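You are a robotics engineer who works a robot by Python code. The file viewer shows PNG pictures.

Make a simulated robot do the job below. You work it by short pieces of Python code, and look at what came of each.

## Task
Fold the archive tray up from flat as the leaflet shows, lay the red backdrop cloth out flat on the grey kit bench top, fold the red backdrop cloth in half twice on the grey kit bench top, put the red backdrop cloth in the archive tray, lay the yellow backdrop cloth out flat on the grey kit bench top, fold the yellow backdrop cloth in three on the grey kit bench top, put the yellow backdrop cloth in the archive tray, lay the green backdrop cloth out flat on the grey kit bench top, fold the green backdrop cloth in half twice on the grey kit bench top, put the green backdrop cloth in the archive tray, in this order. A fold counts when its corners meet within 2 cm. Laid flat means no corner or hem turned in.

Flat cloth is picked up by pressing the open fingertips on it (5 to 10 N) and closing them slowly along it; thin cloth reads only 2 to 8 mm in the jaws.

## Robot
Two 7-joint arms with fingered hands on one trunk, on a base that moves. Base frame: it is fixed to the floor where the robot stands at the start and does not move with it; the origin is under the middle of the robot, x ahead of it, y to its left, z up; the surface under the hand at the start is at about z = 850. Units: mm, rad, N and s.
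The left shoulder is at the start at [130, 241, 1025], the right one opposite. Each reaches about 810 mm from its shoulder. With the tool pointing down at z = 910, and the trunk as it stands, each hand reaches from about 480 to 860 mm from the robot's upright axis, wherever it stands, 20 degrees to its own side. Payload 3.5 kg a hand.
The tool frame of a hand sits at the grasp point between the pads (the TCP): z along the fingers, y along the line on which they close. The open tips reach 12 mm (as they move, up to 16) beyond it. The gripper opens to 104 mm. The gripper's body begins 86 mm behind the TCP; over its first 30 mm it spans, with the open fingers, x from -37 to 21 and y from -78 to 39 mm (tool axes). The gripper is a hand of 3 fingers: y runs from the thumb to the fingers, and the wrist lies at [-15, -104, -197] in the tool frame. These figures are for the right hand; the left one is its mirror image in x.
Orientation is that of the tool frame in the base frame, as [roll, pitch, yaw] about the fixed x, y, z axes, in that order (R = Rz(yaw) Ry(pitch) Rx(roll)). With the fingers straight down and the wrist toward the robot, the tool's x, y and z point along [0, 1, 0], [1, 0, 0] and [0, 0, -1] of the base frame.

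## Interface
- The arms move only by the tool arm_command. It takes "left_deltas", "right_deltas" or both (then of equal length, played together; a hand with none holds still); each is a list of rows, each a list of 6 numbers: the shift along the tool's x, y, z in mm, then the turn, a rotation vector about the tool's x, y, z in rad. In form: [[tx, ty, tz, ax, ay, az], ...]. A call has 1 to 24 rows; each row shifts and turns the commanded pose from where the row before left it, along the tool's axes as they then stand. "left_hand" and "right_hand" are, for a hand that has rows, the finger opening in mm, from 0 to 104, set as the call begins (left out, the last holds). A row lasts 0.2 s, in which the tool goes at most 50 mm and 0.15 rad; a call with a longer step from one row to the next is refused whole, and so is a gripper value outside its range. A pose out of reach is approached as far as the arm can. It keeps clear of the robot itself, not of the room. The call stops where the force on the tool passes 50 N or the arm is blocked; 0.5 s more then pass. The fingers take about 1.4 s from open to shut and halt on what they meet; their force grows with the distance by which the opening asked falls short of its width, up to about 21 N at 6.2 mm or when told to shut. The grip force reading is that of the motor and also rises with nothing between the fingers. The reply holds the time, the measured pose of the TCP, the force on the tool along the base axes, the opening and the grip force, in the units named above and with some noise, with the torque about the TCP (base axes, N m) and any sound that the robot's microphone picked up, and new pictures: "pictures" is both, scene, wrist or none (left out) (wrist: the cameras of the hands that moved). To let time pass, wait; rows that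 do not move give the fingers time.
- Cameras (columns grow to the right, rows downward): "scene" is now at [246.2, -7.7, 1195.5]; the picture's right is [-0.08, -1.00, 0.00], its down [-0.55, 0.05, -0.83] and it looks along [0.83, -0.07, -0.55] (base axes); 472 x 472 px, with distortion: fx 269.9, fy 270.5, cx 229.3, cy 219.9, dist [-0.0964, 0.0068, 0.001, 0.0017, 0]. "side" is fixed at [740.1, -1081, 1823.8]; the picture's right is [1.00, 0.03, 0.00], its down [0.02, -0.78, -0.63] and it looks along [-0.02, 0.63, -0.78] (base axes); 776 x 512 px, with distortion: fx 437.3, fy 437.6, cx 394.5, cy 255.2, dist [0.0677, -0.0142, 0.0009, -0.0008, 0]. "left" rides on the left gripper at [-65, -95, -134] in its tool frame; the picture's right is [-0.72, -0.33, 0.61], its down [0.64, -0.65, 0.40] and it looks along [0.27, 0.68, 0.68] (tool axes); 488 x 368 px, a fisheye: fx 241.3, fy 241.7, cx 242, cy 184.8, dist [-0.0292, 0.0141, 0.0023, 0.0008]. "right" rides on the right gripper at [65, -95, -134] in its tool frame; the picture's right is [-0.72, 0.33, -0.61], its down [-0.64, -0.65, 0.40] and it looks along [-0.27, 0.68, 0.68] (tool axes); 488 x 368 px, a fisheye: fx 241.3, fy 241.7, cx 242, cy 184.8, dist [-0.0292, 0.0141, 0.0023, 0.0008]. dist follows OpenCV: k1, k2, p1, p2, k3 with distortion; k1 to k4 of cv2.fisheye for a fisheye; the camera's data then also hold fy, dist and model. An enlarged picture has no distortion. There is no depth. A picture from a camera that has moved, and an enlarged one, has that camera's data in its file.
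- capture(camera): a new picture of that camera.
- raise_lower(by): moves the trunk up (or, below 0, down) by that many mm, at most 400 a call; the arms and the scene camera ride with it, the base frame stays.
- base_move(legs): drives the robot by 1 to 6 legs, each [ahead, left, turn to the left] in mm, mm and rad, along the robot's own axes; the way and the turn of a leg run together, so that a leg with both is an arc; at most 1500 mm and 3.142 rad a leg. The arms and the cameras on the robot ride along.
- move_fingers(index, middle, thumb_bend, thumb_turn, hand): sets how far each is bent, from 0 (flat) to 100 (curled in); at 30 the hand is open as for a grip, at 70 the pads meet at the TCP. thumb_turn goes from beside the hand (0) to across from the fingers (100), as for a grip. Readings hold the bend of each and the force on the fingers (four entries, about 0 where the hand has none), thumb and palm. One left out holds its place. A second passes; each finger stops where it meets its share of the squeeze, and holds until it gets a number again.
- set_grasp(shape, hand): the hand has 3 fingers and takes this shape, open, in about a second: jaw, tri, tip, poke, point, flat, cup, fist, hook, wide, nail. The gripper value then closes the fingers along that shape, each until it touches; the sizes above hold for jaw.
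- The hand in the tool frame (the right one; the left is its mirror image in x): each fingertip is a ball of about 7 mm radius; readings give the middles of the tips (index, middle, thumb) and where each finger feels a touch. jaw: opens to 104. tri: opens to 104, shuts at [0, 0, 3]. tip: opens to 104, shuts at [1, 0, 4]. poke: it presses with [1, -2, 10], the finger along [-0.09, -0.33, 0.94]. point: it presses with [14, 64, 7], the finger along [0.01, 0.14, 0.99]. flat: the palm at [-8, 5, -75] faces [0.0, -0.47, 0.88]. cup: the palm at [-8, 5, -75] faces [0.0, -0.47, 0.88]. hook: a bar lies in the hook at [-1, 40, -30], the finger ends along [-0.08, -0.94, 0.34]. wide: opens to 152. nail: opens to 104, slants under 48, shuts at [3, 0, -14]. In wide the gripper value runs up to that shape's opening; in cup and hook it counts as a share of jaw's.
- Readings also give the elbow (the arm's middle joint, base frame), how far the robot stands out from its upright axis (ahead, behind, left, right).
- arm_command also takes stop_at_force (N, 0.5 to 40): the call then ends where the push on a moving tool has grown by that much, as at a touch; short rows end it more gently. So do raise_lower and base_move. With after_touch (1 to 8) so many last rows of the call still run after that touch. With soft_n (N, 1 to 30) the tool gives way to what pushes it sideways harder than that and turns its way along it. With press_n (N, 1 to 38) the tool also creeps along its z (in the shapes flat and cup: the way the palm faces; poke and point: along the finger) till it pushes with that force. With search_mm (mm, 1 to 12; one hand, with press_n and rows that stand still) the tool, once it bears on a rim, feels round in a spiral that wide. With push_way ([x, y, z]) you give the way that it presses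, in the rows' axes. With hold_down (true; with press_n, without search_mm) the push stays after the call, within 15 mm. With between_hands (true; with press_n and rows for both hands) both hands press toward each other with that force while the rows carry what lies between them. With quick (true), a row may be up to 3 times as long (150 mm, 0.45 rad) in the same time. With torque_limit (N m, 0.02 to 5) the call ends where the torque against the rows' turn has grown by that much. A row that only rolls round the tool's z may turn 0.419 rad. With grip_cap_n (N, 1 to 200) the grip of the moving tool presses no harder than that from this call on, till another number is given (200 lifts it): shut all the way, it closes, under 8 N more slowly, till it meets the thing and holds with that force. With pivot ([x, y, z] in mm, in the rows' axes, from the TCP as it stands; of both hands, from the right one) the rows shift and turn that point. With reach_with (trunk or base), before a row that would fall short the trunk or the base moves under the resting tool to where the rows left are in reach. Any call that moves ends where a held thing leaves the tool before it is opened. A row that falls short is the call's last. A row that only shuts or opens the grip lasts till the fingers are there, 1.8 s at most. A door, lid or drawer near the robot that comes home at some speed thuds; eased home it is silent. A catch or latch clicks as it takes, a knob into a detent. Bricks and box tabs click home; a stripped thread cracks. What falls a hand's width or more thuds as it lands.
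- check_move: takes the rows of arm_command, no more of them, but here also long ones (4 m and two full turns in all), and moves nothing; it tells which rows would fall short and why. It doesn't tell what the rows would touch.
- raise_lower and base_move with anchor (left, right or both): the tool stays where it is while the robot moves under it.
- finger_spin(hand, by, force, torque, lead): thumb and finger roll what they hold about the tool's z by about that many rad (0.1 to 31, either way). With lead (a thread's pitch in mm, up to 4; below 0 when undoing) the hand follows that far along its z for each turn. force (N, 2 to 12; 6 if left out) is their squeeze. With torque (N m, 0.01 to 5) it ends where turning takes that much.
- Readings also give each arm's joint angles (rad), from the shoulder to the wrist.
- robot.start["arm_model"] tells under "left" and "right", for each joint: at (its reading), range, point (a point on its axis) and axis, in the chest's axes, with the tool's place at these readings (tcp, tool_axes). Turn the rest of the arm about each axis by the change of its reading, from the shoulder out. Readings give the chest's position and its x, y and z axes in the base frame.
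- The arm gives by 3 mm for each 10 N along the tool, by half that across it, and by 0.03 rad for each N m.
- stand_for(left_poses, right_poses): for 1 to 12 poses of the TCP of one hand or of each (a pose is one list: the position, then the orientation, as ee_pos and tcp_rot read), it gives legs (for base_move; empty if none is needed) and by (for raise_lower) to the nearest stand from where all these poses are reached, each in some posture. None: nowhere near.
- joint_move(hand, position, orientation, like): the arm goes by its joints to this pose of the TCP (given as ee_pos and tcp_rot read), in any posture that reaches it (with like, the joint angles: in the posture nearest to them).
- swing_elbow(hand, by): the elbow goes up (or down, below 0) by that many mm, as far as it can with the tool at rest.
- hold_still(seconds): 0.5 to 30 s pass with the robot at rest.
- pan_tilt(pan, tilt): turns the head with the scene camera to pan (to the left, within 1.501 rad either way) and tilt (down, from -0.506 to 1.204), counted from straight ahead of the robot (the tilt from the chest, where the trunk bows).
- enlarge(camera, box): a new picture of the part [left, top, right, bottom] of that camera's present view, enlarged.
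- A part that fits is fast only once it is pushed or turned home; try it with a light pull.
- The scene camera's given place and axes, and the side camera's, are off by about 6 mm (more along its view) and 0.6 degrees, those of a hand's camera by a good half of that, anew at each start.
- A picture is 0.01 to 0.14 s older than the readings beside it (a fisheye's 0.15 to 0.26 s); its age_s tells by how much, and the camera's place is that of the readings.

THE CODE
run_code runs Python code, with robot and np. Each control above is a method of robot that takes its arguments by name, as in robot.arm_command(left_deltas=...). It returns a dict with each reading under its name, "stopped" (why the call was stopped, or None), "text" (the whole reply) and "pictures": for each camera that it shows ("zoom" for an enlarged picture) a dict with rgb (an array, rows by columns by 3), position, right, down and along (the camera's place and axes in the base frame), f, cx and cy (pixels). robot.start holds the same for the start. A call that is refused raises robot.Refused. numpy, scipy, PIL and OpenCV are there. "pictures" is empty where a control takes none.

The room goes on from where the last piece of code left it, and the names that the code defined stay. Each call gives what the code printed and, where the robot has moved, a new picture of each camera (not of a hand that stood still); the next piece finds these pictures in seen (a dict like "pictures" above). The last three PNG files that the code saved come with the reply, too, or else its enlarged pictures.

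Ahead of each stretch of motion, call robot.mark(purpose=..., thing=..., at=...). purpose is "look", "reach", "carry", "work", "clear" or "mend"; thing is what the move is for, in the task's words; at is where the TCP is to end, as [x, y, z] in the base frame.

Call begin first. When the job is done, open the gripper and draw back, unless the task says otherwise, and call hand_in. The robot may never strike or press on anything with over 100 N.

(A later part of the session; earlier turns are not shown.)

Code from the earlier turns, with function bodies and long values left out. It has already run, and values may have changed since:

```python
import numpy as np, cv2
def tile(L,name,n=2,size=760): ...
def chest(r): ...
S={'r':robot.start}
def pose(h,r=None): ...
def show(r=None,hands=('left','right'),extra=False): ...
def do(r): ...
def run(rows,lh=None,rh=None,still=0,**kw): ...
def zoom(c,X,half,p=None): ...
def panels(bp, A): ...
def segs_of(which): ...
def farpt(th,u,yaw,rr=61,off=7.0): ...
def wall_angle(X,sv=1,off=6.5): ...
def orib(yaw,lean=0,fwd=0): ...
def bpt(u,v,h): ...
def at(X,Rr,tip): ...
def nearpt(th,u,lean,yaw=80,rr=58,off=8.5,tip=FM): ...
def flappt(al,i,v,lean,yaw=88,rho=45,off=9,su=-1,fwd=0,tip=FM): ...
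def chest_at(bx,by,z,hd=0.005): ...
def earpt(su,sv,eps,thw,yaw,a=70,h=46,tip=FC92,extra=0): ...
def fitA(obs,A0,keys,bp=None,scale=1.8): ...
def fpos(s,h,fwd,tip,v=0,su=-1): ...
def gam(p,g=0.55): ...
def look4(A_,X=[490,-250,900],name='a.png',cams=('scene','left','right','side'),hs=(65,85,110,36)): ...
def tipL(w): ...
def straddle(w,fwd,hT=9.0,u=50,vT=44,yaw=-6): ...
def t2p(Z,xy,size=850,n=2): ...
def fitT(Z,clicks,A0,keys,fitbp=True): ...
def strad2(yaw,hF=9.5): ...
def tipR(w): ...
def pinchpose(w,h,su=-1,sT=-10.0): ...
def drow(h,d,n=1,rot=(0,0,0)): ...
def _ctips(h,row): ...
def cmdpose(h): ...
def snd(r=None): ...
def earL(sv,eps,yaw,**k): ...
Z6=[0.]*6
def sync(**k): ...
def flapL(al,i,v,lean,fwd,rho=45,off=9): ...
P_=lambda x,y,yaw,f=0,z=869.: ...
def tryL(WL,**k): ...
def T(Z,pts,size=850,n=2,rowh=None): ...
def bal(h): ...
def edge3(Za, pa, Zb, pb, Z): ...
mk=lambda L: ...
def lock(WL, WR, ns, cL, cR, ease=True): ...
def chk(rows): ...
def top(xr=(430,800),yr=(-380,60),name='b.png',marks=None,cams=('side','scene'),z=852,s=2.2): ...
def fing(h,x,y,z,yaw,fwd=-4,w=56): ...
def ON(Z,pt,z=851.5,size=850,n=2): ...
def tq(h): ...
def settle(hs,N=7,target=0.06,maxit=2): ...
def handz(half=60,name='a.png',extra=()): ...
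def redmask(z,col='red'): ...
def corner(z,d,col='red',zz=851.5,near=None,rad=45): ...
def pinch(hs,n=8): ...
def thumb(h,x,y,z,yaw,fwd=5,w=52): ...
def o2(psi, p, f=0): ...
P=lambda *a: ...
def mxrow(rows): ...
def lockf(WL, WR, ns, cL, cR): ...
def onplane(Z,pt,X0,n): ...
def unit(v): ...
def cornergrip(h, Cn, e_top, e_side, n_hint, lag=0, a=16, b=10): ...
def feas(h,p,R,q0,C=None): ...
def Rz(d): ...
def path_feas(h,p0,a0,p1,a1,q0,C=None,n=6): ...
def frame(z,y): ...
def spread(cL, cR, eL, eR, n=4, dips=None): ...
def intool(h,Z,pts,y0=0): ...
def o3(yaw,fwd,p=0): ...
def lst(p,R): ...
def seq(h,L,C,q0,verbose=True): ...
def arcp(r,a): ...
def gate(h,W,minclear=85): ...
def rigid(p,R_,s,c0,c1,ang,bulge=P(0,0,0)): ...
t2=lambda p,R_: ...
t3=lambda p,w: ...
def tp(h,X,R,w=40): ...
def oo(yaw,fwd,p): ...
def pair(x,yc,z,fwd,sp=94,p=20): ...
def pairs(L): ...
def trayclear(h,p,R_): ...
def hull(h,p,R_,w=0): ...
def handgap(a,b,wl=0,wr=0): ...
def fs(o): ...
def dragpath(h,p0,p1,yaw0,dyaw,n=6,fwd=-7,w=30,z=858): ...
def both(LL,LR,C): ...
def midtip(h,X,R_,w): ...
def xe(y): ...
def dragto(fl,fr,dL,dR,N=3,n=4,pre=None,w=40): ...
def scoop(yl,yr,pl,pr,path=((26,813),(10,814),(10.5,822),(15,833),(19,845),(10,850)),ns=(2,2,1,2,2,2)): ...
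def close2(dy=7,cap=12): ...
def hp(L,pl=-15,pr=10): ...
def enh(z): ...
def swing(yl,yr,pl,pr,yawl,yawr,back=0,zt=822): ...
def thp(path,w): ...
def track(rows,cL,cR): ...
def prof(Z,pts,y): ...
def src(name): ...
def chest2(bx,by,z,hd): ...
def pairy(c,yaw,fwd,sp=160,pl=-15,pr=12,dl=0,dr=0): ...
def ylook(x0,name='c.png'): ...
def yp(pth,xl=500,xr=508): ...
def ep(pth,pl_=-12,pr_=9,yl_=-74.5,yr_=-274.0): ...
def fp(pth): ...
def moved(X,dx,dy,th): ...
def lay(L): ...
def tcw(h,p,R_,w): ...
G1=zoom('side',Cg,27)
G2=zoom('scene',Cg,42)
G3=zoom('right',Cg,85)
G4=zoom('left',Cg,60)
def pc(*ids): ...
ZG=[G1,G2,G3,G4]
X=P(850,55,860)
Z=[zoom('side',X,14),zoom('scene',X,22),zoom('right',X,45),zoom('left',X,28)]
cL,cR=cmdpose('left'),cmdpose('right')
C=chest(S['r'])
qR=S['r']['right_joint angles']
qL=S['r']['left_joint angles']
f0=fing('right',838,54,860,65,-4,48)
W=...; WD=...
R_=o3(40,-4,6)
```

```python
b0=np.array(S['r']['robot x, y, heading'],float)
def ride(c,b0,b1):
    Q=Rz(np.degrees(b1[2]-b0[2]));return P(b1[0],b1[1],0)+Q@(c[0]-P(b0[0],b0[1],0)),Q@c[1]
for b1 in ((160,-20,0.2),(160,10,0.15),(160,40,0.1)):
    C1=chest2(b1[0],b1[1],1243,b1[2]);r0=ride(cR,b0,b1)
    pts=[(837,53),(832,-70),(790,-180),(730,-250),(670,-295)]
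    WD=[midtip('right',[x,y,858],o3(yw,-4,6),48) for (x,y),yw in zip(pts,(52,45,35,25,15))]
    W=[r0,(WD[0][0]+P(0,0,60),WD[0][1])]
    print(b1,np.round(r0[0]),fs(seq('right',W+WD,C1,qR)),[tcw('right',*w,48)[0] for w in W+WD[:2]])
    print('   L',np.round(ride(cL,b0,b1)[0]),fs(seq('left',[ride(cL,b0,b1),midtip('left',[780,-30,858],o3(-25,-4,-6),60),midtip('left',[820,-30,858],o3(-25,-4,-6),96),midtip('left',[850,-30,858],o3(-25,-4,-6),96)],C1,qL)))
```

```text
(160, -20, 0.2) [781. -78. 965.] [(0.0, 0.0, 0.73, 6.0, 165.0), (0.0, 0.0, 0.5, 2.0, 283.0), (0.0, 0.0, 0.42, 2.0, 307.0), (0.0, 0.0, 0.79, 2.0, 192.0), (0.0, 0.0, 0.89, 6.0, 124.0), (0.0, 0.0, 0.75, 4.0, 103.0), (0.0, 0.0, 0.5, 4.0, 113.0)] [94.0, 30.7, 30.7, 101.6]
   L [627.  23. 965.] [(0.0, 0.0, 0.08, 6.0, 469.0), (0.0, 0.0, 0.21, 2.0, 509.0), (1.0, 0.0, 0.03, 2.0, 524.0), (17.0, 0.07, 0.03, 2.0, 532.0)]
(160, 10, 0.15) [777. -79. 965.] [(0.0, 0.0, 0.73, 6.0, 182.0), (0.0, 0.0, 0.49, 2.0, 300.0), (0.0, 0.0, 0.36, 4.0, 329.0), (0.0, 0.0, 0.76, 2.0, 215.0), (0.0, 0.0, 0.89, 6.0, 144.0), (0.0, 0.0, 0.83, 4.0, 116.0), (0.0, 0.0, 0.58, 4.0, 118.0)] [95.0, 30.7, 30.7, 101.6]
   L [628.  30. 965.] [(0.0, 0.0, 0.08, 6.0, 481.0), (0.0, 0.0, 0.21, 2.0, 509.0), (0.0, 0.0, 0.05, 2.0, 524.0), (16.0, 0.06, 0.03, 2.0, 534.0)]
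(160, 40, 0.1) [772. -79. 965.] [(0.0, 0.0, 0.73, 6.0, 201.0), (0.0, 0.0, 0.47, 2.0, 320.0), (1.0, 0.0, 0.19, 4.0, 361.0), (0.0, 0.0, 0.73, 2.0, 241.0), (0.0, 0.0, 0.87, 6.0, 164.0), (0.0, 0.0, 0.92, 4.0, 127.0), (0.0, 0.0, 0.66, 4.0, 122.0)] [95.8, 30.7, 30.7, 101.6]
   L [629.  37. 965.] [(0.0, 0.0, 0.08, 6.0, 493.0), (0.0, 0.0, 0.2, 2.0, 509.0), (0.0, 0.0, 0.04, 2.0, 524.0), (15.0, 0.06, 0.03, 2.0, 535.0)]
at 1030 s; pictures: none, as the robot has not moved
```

```python
def leg(b0,b1):
    th=b1[2]-b0[2];d=Rz(-np.degrees(b0[2]))[:2,:2]@(np.array(b1[:2],float)-b0[:2])
    V=np.eye(2) if abs(th)<1e-4 else np.array([[np.sin(th),-(1-np.cos(th))],[1-np.cos(th),np.sin(th)]])/th
    v=np.linalg.solve(V,d);return [float(v[0]),float(v[1]),float(th)]
lg=leg(b0,(158,0,0.17));print(lg)
robot.mark(purpose='reach',thing='green backdrop cloth',at=[826,22,862])
do(robot.base_move(legs=[lg]));show(S['r'])
Cg=P(900,100,865)
Z=[zoom('side',Cg,30),zoom('scene',Cg,50),zoom('right',Cg,85),zoom('left',Cg,70)]
tile([gam(z,0.7) for z in Z],'a.png',2,850)
```

```text
[74.82965853673544, 131.21537270136054, -0.577]
t 1031.7 stopped: None base [157.4, 0.2, 0.186]
  left [623.7  34.9 964.8] z [ 0.2 -0.1 -1. ] y [0.7 0.7 0. ] F [-0.3, -0.3, -0.8] w 61.1 g 0.1 ff [0.0, 0.0, 0.0, 0.0, 0.0, 0.1]
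  right [775.3 -70.8 964.6] z [-0.1  0.1 -1. ] y [0.6 0.8 0. ] F [-0.2, 0.5, -0.1] w 61.6 g 0.0 ff [0.1, 0.1, 0.1, 0.0, 0.0, 0.1]
   stops so far : 1, the hardest at 67 N
at 1032 s; pictures: scene, right, left, side, a.png
```

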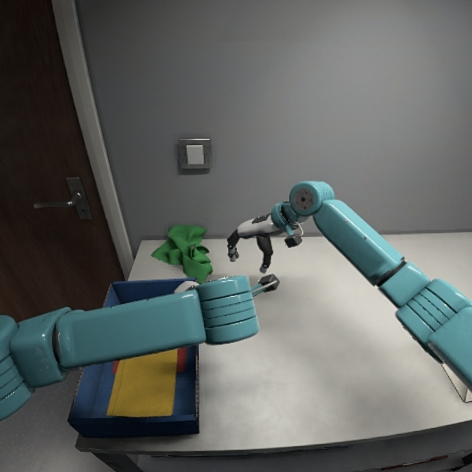

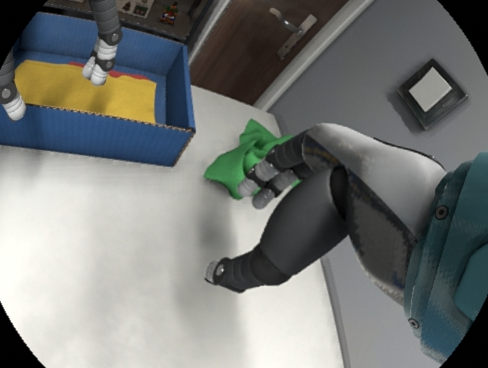

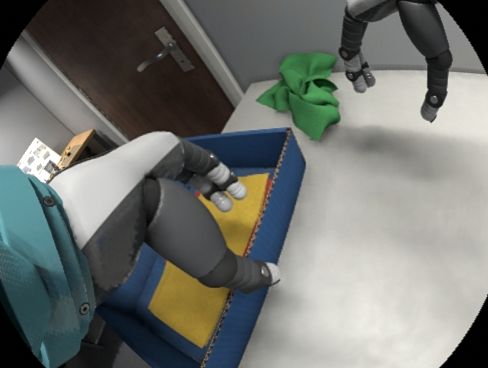

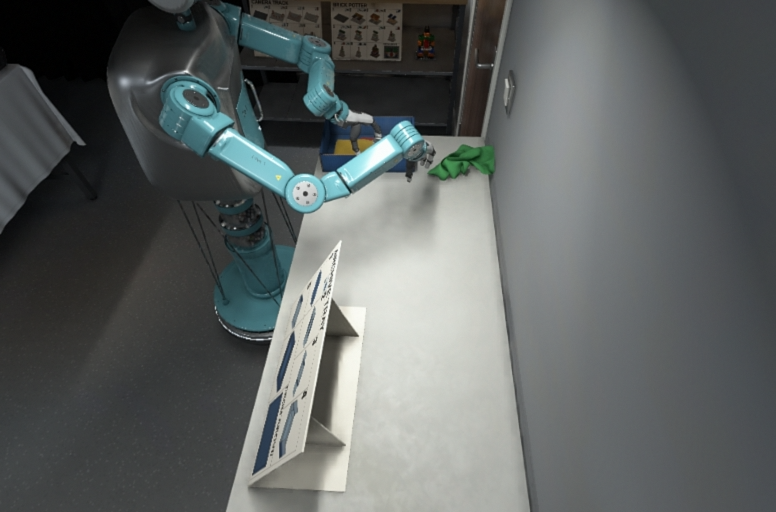

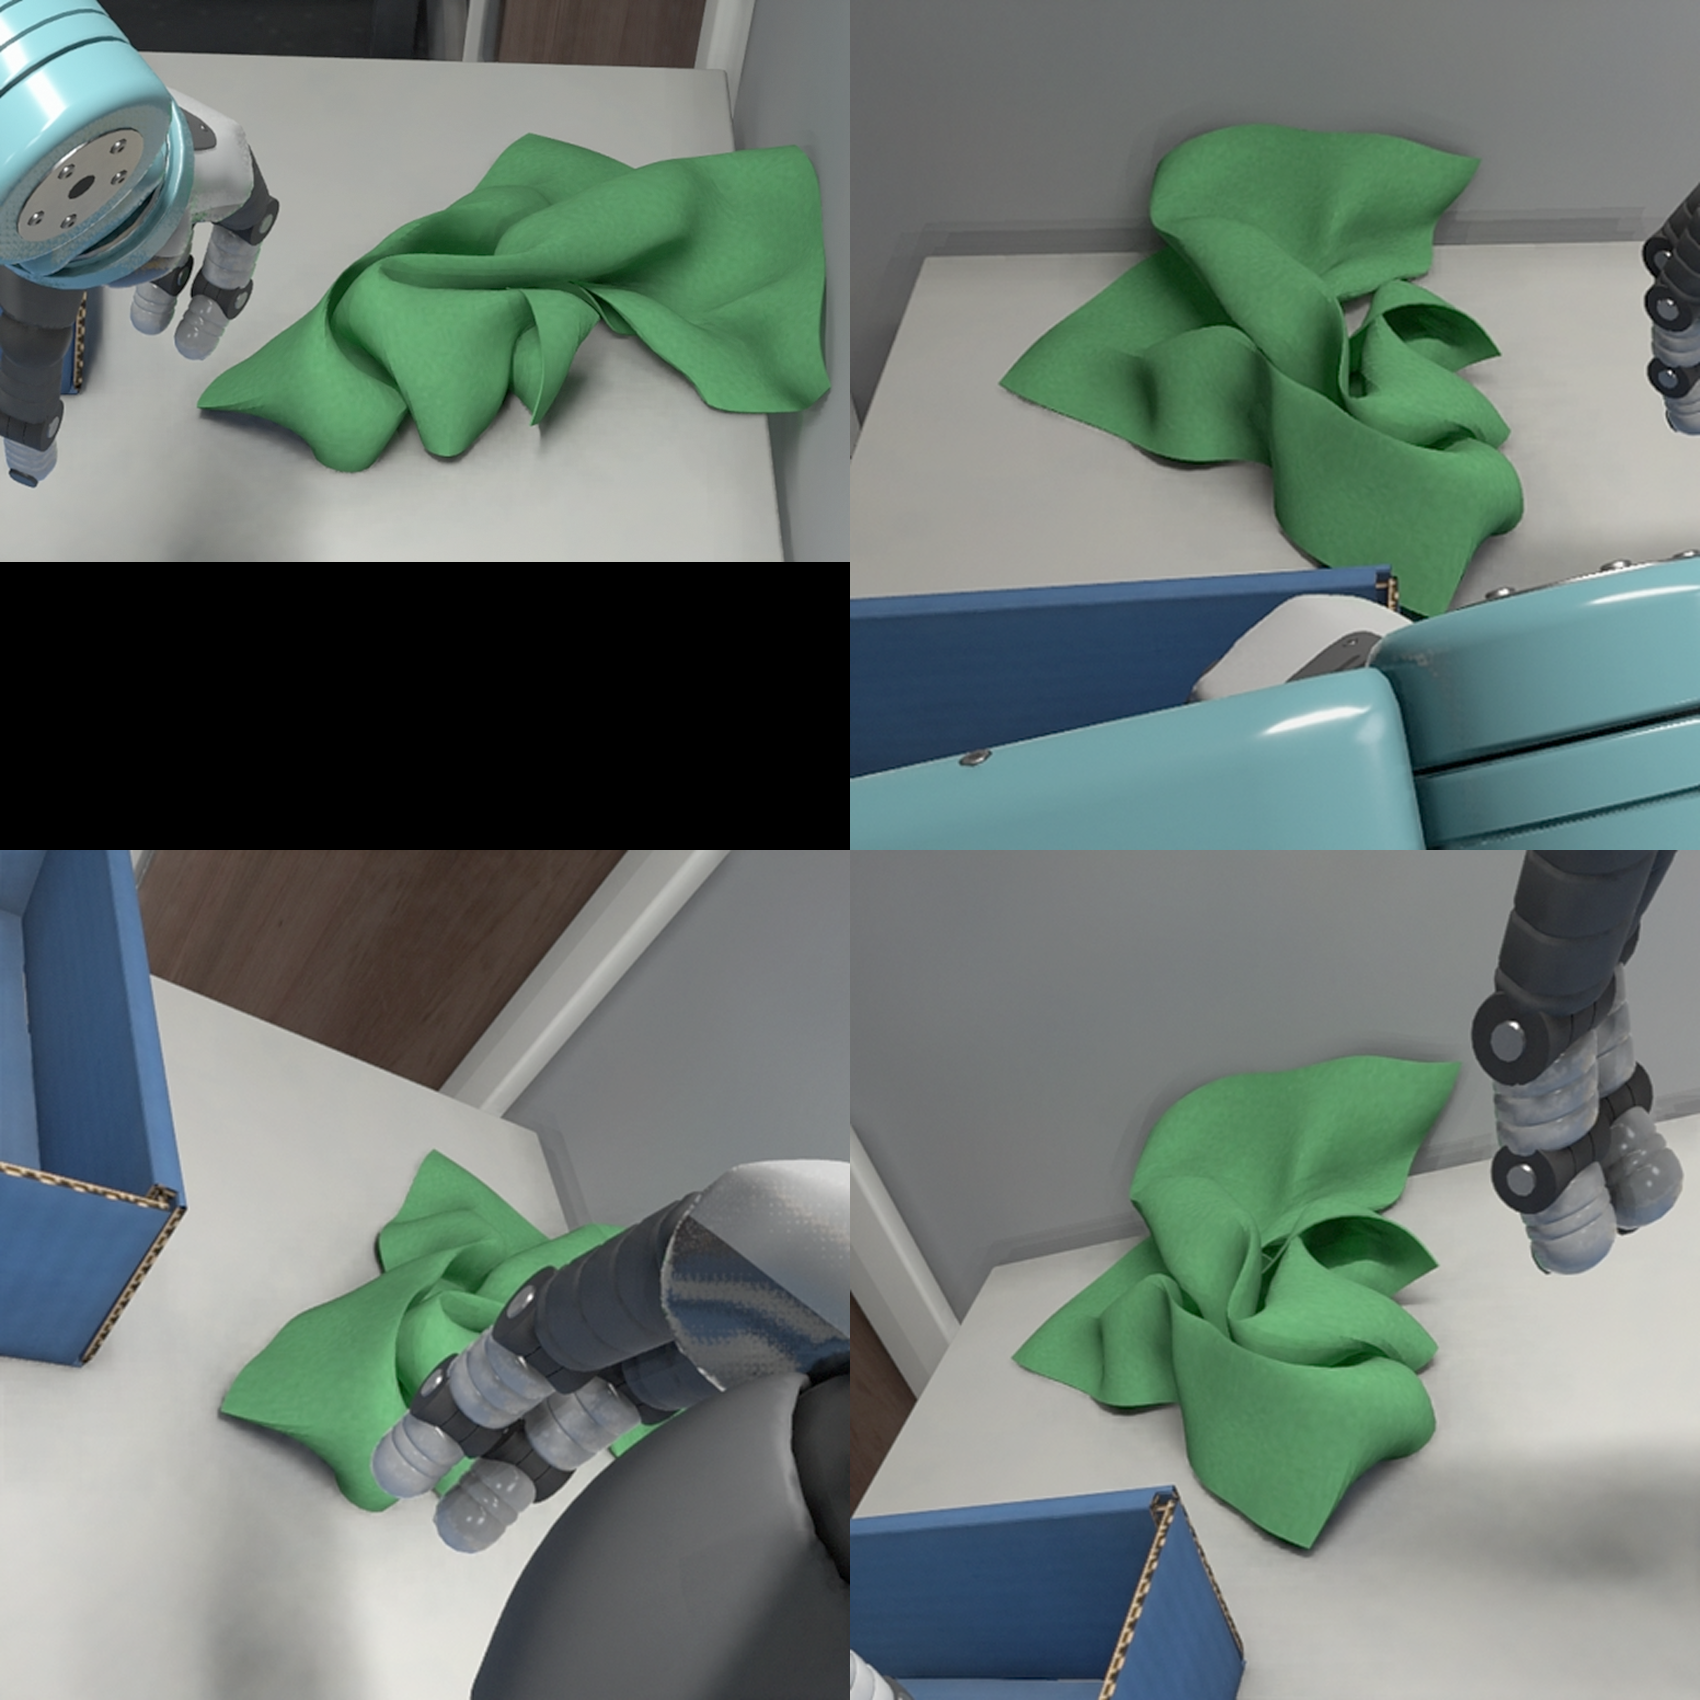

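```python
cL,cR=cmdpose('left'),cmdpose('right')
f0=midtip('right',[836,53,861],o3(52,-4,6),48)
WR=[(P(812,-5,945),o3(54,-2,6)),(f0[0]+P(0,0,28),f0[1]),f0]
WL=[(P(632,55,972),o3(25,2,-10)),(P(645,70,975),o3(5,0,-8)),(P(652,75,975),o3(-8,-2,-6))]
print([tcw('right',*w,48)[0] for w in WR],[tcw('left',*w,60)[0] for w in WL],[handgap(a,b,60,48) for a,b in zip(WL,WR)])
rows=lockf(WL,WR,[3,3,3],cL,cR)
if gate('right',WR) and chk(rows):
    robot.mark(purpose='reach',thing='green backdrop cloth',at=[float(v) for v in f0[0]])
    run(rows,rh=48)
    do(robot.arm_command(right_deltas=[Z6]*5,press_n=3.5));show(S['r'],extra=True)
    X=P(850,55,860)
    Z=[zoom('side',X,24),zoom('scene',X,40),zoom('right',X,80),zoom('left',X,60)]
    tile([gam(z,0.7) for z in Z],'a.png',2,850)
```

```text
[50.0, 30.3, 30.3] [34.2, 39.6, 37.4] [(115.0, 9, 15), (48.2, 9, 15), (37.1, 9, 15)]
right [(0.0, 0.0, 0.63, 2.0, 257.0), (0.0, 0.0, 0.47, 2.0, 305.0), (0.0, 0.0, 0.38, 4.0, 323.0)]
9 rows [(np.float64(8.3), np.float64(0.123)), (np.float64(30.4), np.float64(0.028))] every row is in reach
left fingertips at the last pose, as now bent (base frame): [[688.0, 63.0, 971.0], [691.0, 80.0, 969.0], [613.0, 80.0, 974.0]]
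right fingertips at the last pose, as now bent (base frame): [[827.0, 69.0, 862.0], [840.0, 58.0, 861.0], [784.0, 4.0, 868.0]]
t 1035.7 stopped: None base [157.5, 0.4, 0.186]
  left [651.4  74.  975.3] z [-0.1 -0.1 -1. ] y [ 1.  -0.1 -0. ] F [0.7, 0.4, 0.0] w 61.1 g 0.0 ff [0.0, 0.0, 0.0, 0.0, 0.0, 0.0]
Traceback (most recent call last):
  File "code428", line 10, in <module>
    do(robot.arm_command(right_deltas=[Z6]*5,press_n=3.5));show(S['r'],extra=True)
                                                           ~~~~^^^^^^^^^^^^^^^^^^^
TypeError: 'list' object is not callable
at 1036 s; pictures: scene, right, left, side
```

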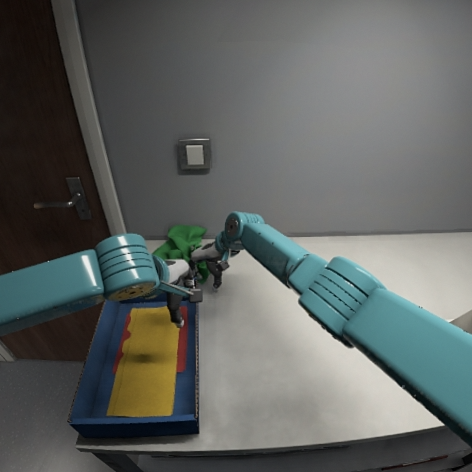

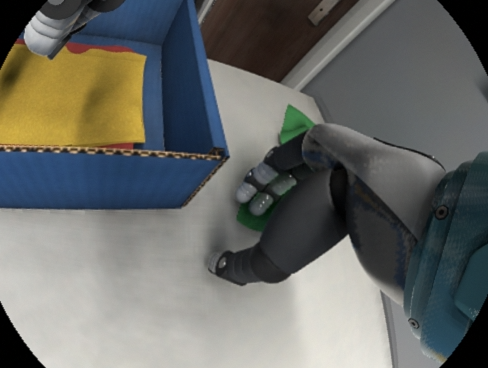

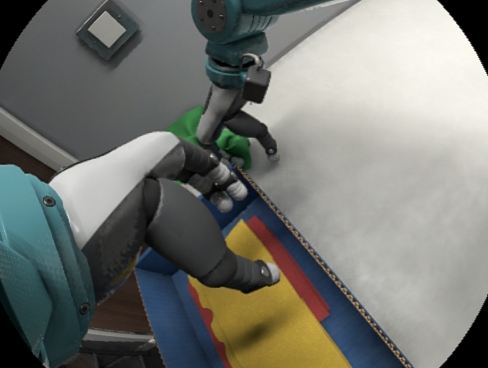

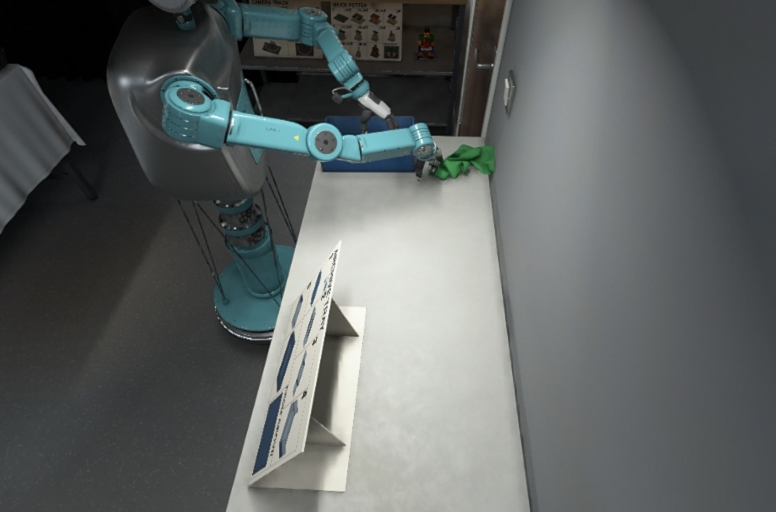

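```python
def tips(h,r=None):
    r=r or S['r'];p,R_=pose(h,r);return np.array([p+R_@np.array(t,float) for t in r[h+'_fingertips']])
show(S['r'],extra=True)
X=P(850,55,860)
Z=[zoom('side',X,24),zoom('scene',X,40),zoom('right',X,80),zoom('left',X,60)]
tile([gam(z,0.7) for z in Z],'a.png',2,850)
```

```text
t 1035.7 stopped: None base [157.5, 0.4, 0.186]
  left [651.4  74.  975.3] z [-0.1 -0.1 -1. ] y [ 1.  -0.1 -0. ] F [0.7, 0.4, 0.0] w 61.1 g 0.0 ff [0.0, 0.0, 0.0, 0.0, 0.0, 0.0]
    q [1.405, 0.349, -1.482, 1.747, 0.815, -1.246, 1.175] elbow [434.9, 373.2, 1167.9] tips [[688.4, 62.8, 970.8], [690.4, 78.8, 969.2], [612.6, 79.4, 974.0]]
  right [807.1  35.8 865.3] z [-0.1  0.  -1. ] y [ 0.6  0.8 -0.1] F [0.3, -0.6, 3.1] w 48.1 g 0.0 ff [0.1, 0.0, 0.1, 0.0, 0.1, 0.0]
    q [1.203, 0.009, -0.712, 0.426, 1.03, -0.97, -0.571] elbow [525.5, -160.7, 1127.6] tips [[820.6, 64.2, 859.7], [833.4, 52.8, 859.7], [786.9, 10.0, 863.9]]
   left_mean force : [-0.05, -0.04, -0.11]
   right_mean force : [-0.1, -0.26, 1.46]
   right joints allow a turn about the tool's z of : [1.222, 0.0]
   stops so far : 1, the hardest at 67 N
at 1036 s; pictures: a.png
```

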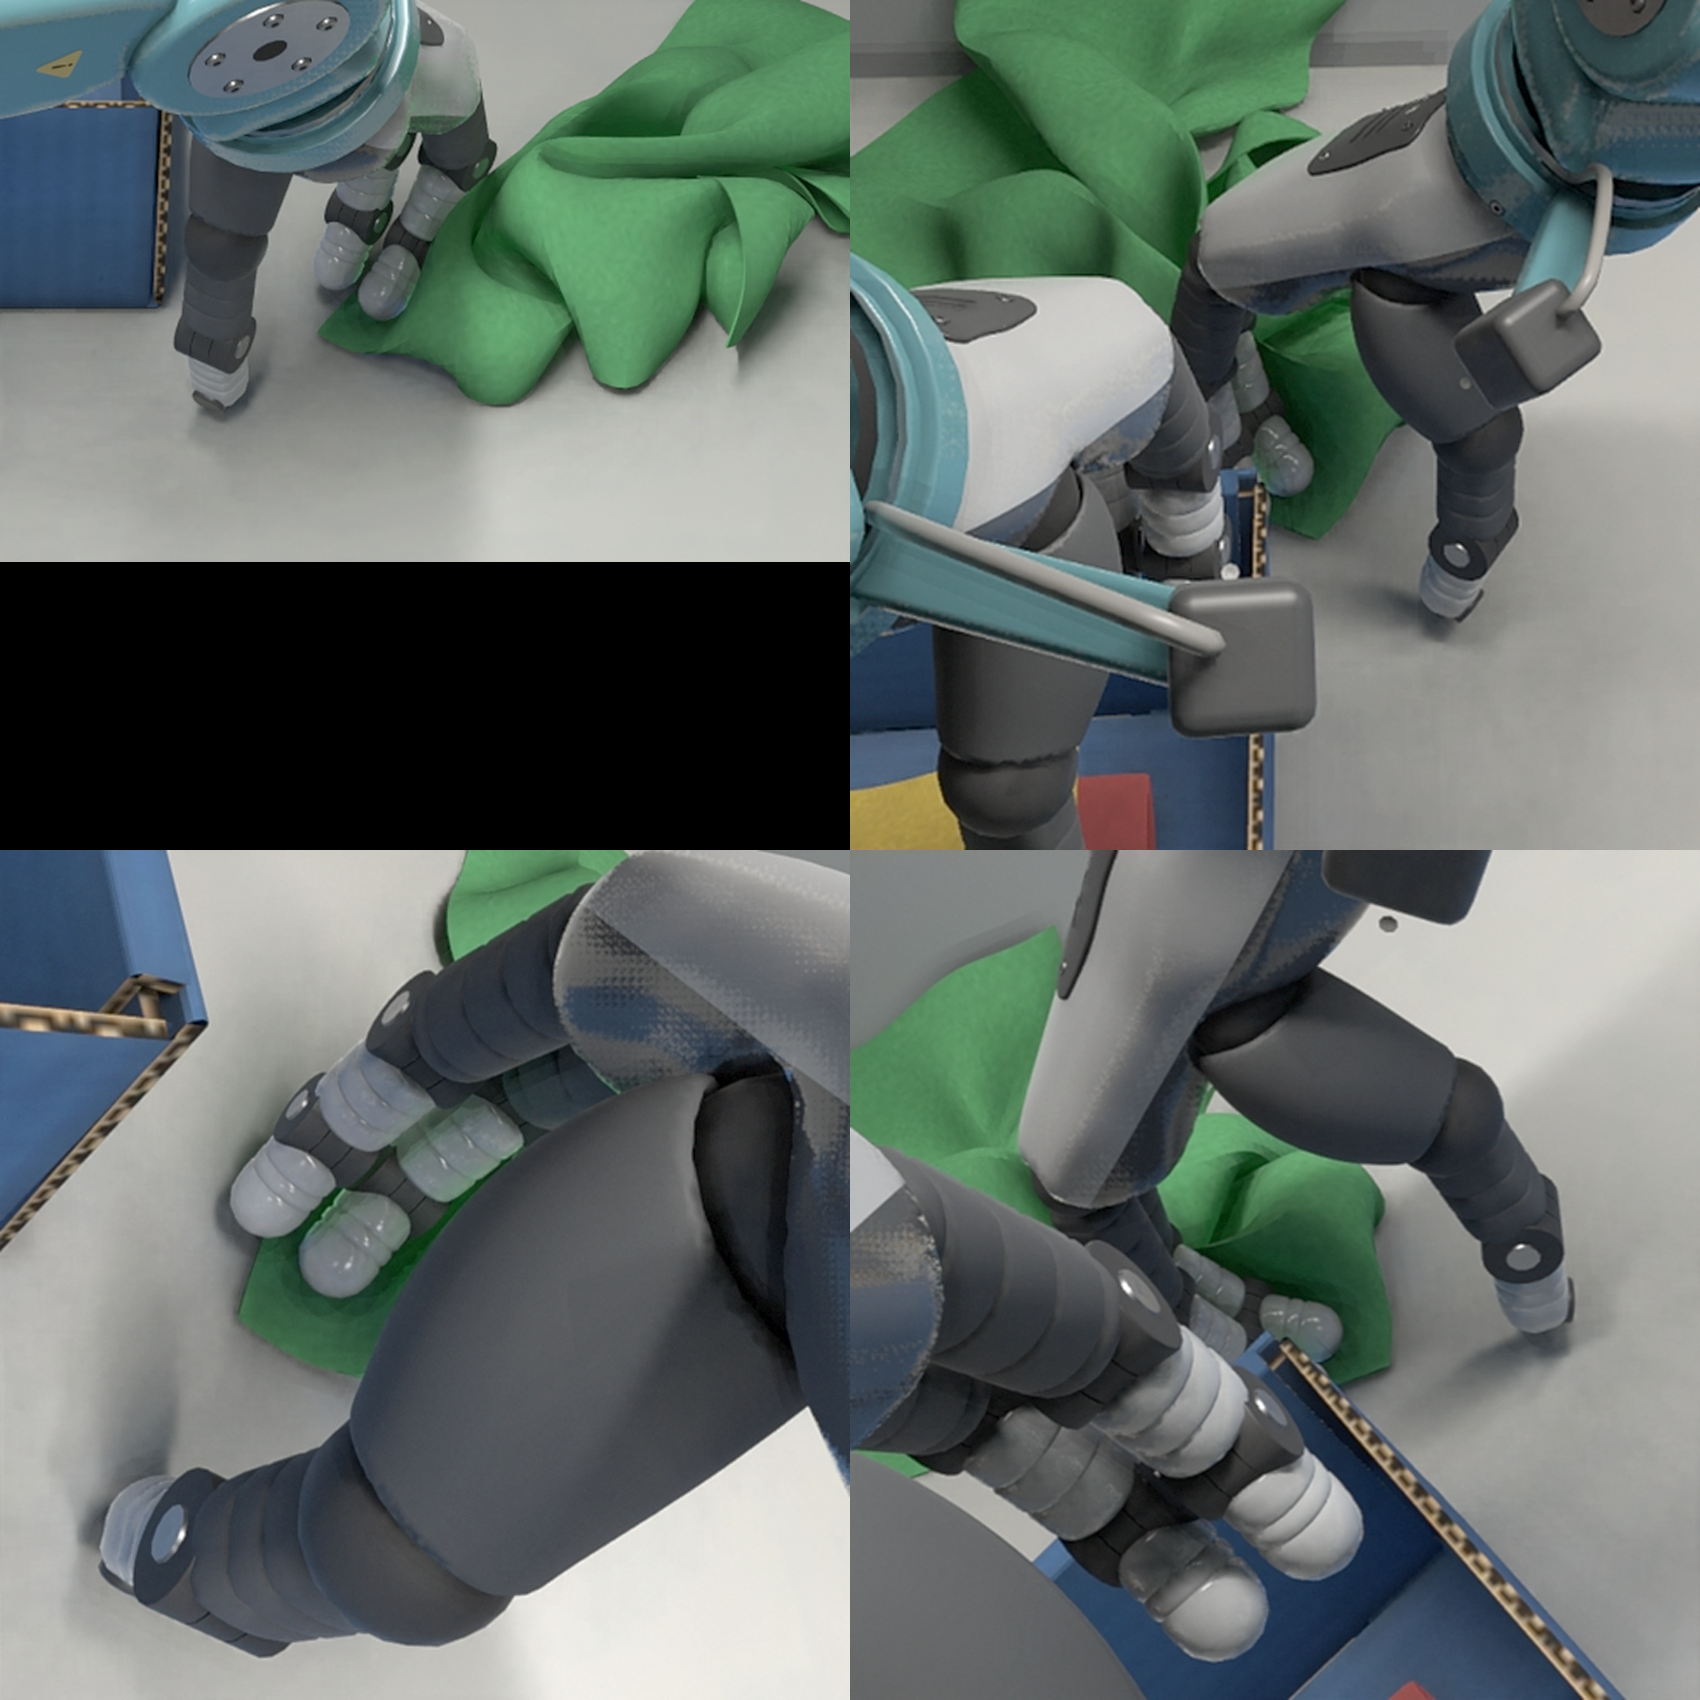

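```python
cR=cmdpose('right');t0=cR[0]+cR[1]@P(-11,31.2,4);print(t0)
zf=t0[2]
WD=[midtip('right',[x,y,zf],o3(yw,-4,10),48) for (x,y),yw in zip([(830,-65),(800,-165),(745,-240)],(45,35,25))]
rows=lockf(None,WD,[8,6,6],None,cR)
if gate('right',WD) and chk(rows):
    robot.mark(purpose='carry',thing='green backdrop cloth',at=[float(v) for v in WD[-1][0]])
    run(rows,press_n=3.5);show(S['r'],extra=True)
    X=P(850,-90,860)
    Z=[zoom('side',X,48),zoom('scene',X,75),zoom('right',X,120),zoom('left',X,90)]
    tile([gam(z,0.7) for z in Z],'a.png',2,850)
```

```text
[834.7  53.9 856.7]
right [(0.0, 0.0, 0.74, 2.0, 219.0), (0.0, 0.0, 0.88, 6.0, 149.0), (0.0, 0.0, 0.93, 4.0, 110.0)]
20 rows [(np.float64(17.5), np.float64(0.032))] every row is in reach
right fingertips at the last pose, as now bent (base frame): [[737.0, -225.0, 860.0], [743.0, -241.0, 858.0], [683.0, -257.0, 864.0]]
t 1040.1 stopped: None base [157.4, 0.4, 0.186]
  left [651.   74.5 975.7] z [-0.  -0.1 -1. ] y [ 1.  -0.1 -0. ] F [-0.5, 0.4, 0.2] w 61.1 g 0.1 ff [0.0, 0.0, 0.1, 0.0, 0.0, 0.1]
    q [1.405, 0.351, -1.48, 1.749, 0.817, -1.246, 1.175] elbow [432.3, 372.2, 1164.3] tips [[688.0, 63.3, 971.2], [690.0, 79.3, 969.6], [612.2, 79.9, 974.4]]
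  right [ 712.8 -243.4  866.5] z [-0.1  0.1 -1. ] y [ 0.9  0.4 -0.1] F [0.1, 1.2, 3.0] w 48.1 g 0.2 ff [0.0, 0.0, 0.1, 0.0, 0.0, 0.0]
    q [0.447, 0.852, -0.365, 1.602, 1.056, -1.066, 0.042] elbow [389.5, -430.4, 1059.2] tips [[737.7, -224.1, 861.5], [744.8, -239.4, 859.9], [683.0, -256.9, 865.0]]
   right joints allow a turn about the tool's z of : [2.793, -1.396]
   stops so far : 1, the hardest at 67 N
at 1040 s; pictures: scene, right, side, a.png
```

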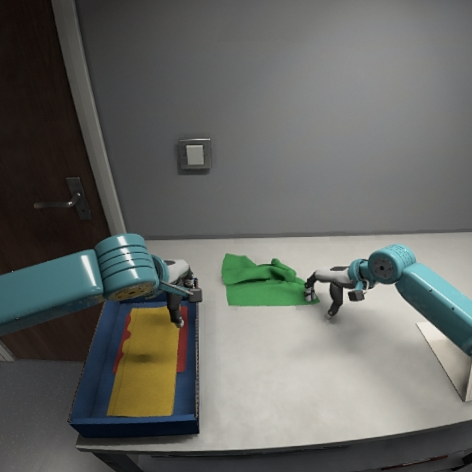

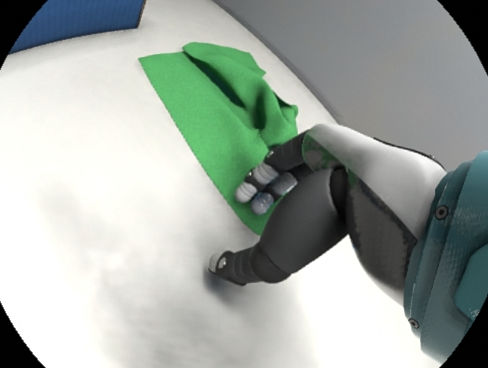

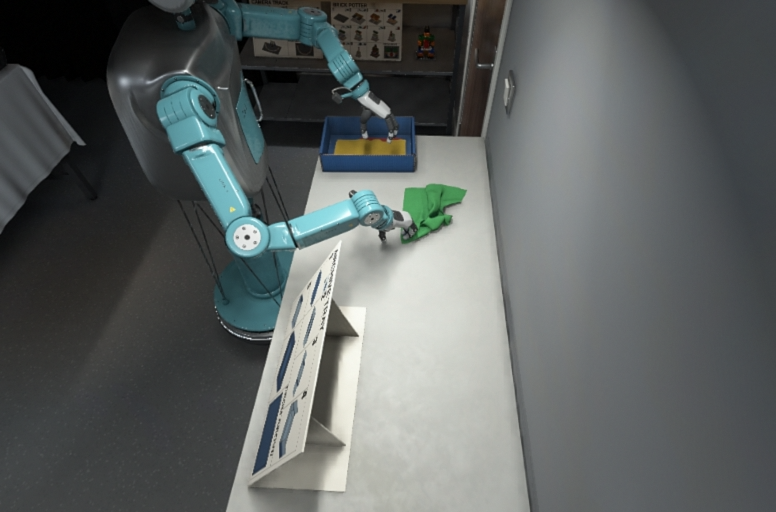

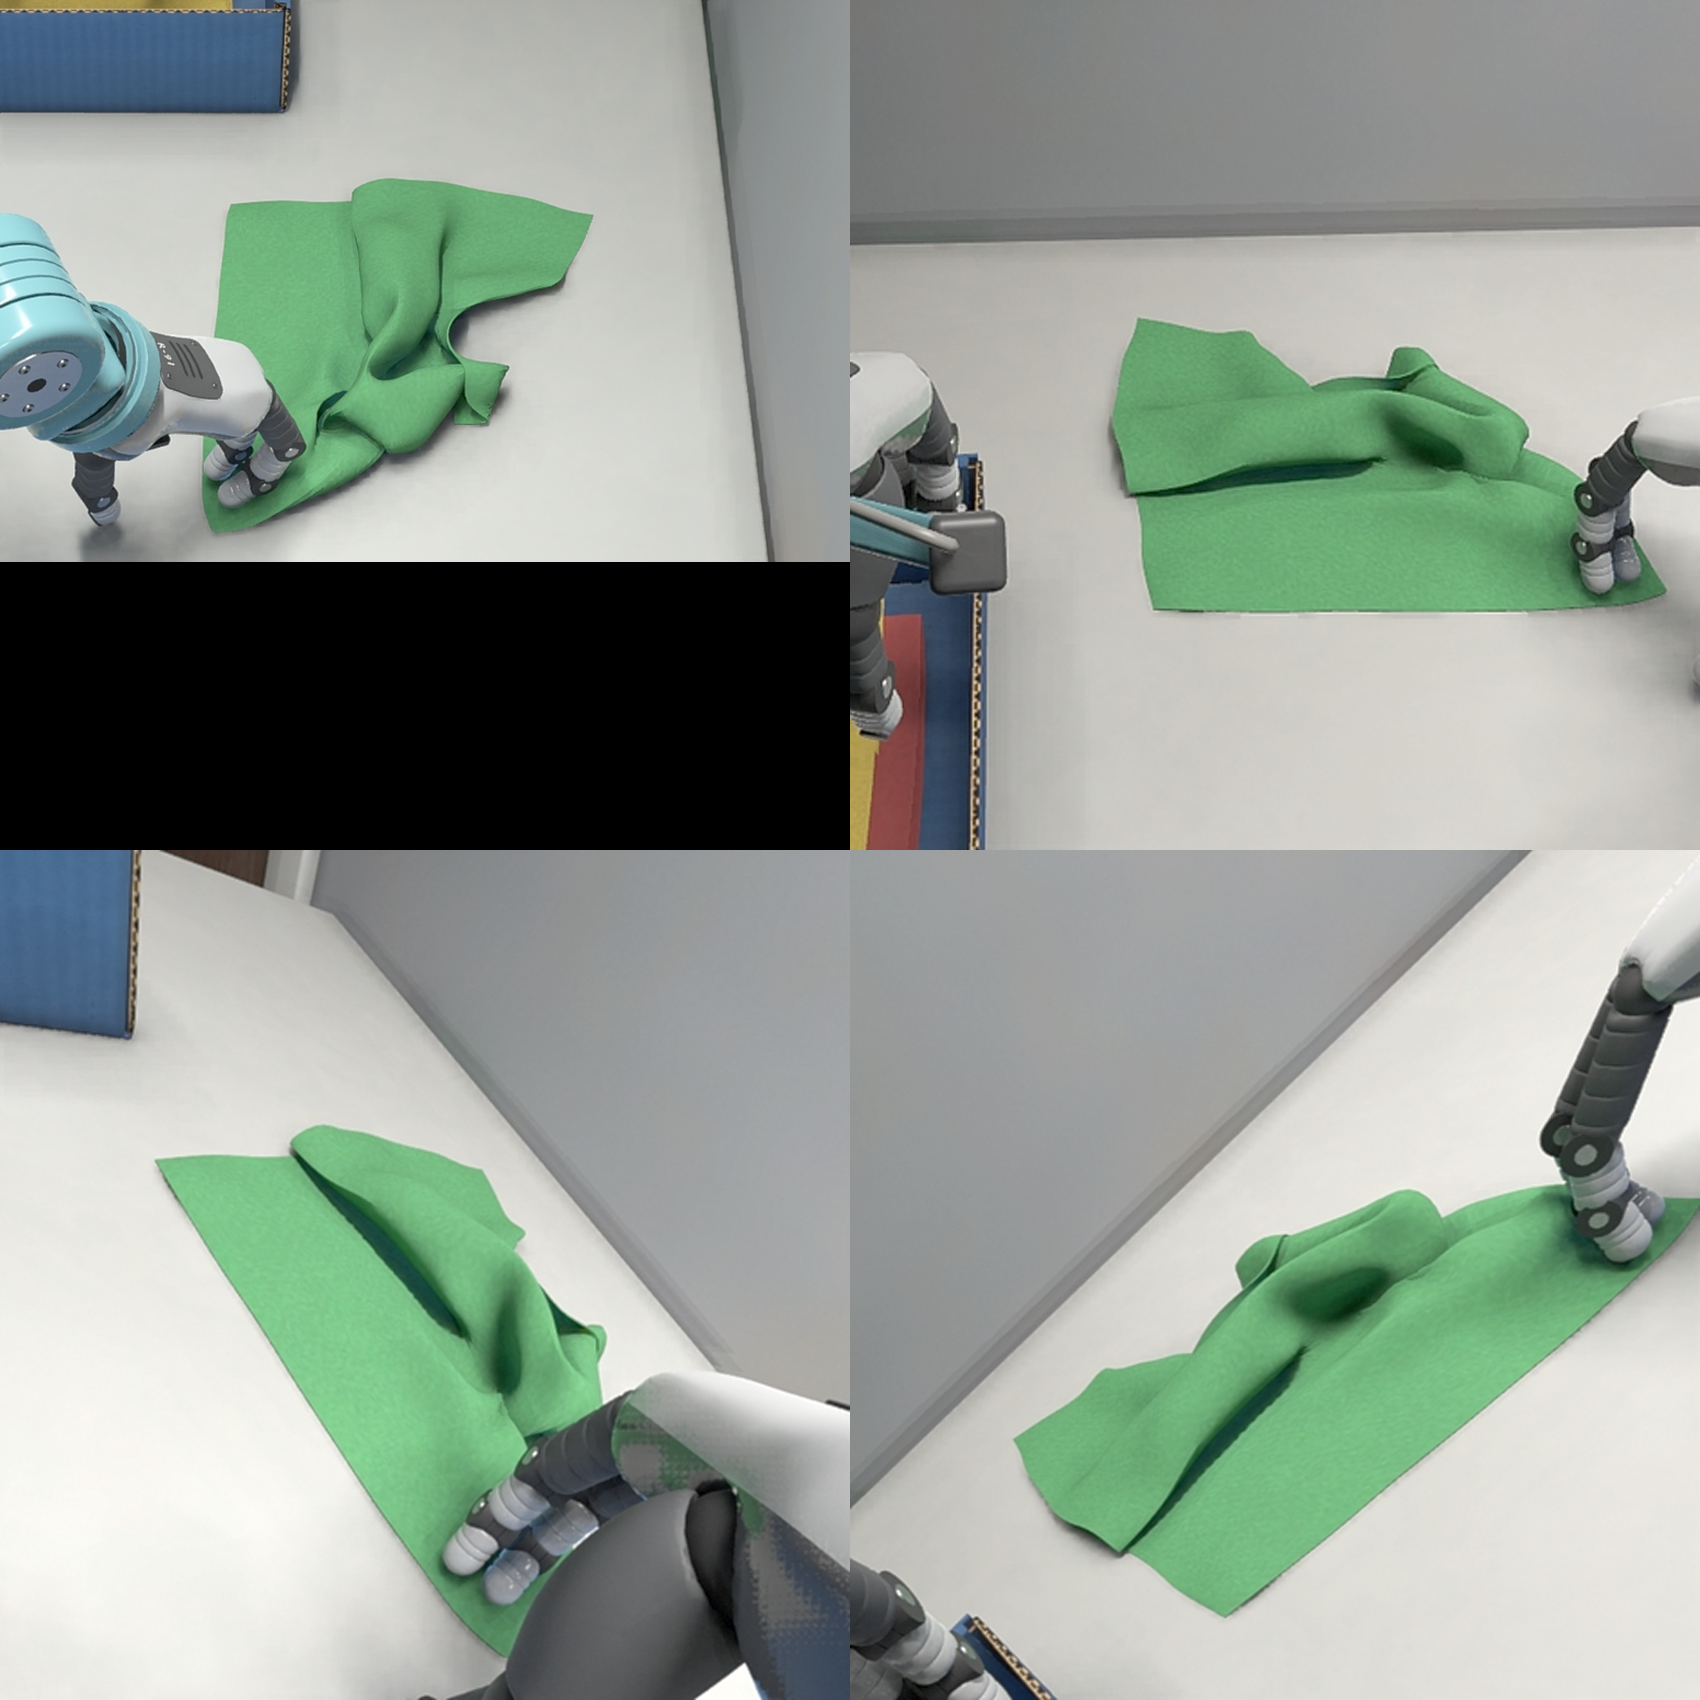

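```python
print('A');gA=T(Z,[(214,533),(1666,596),(507,1659)])
print('B');gB=T(Z,[(231,204),(1154,609),(155,1160),(1226,1617)])
print('D');gD=T(Z,[(593,215),(1138,318),(484,1169),(1014,1439)])
print(np.linalg.norm(gA-gB))
ZZ=top((680,1000),(-300,30),s=2.4)
Zc=[zoom('side',P(890,-175,865),12),zoom('scene',P(890,-160,865),18)]
tile([gam(z,0.8) for z in Zc],'a.png',2,850)
```

```text
A
[ 738.2 -259.6  848.9] [1.2 1.7 1.9] [[738.8, -259.9], [734.9, -257.0], [737.3, -261.3]]
B
[744.4 -20.9 849.7] [0.3 0.8 2.5 1.6] [[744.2, -22.6], [742.5, -21.2], [746.6, -20.6], [741.7, -19.8]]
D
[944.4 -25.7 849.9] [1.2 1.8 4.9 2.5] [[943.0, -26.3], [941.0, -24.5], [950.7, -26.3], [939.1, -23.8]]
238.75395925593128
at 1040 s; pictures: b.png, a.png
```

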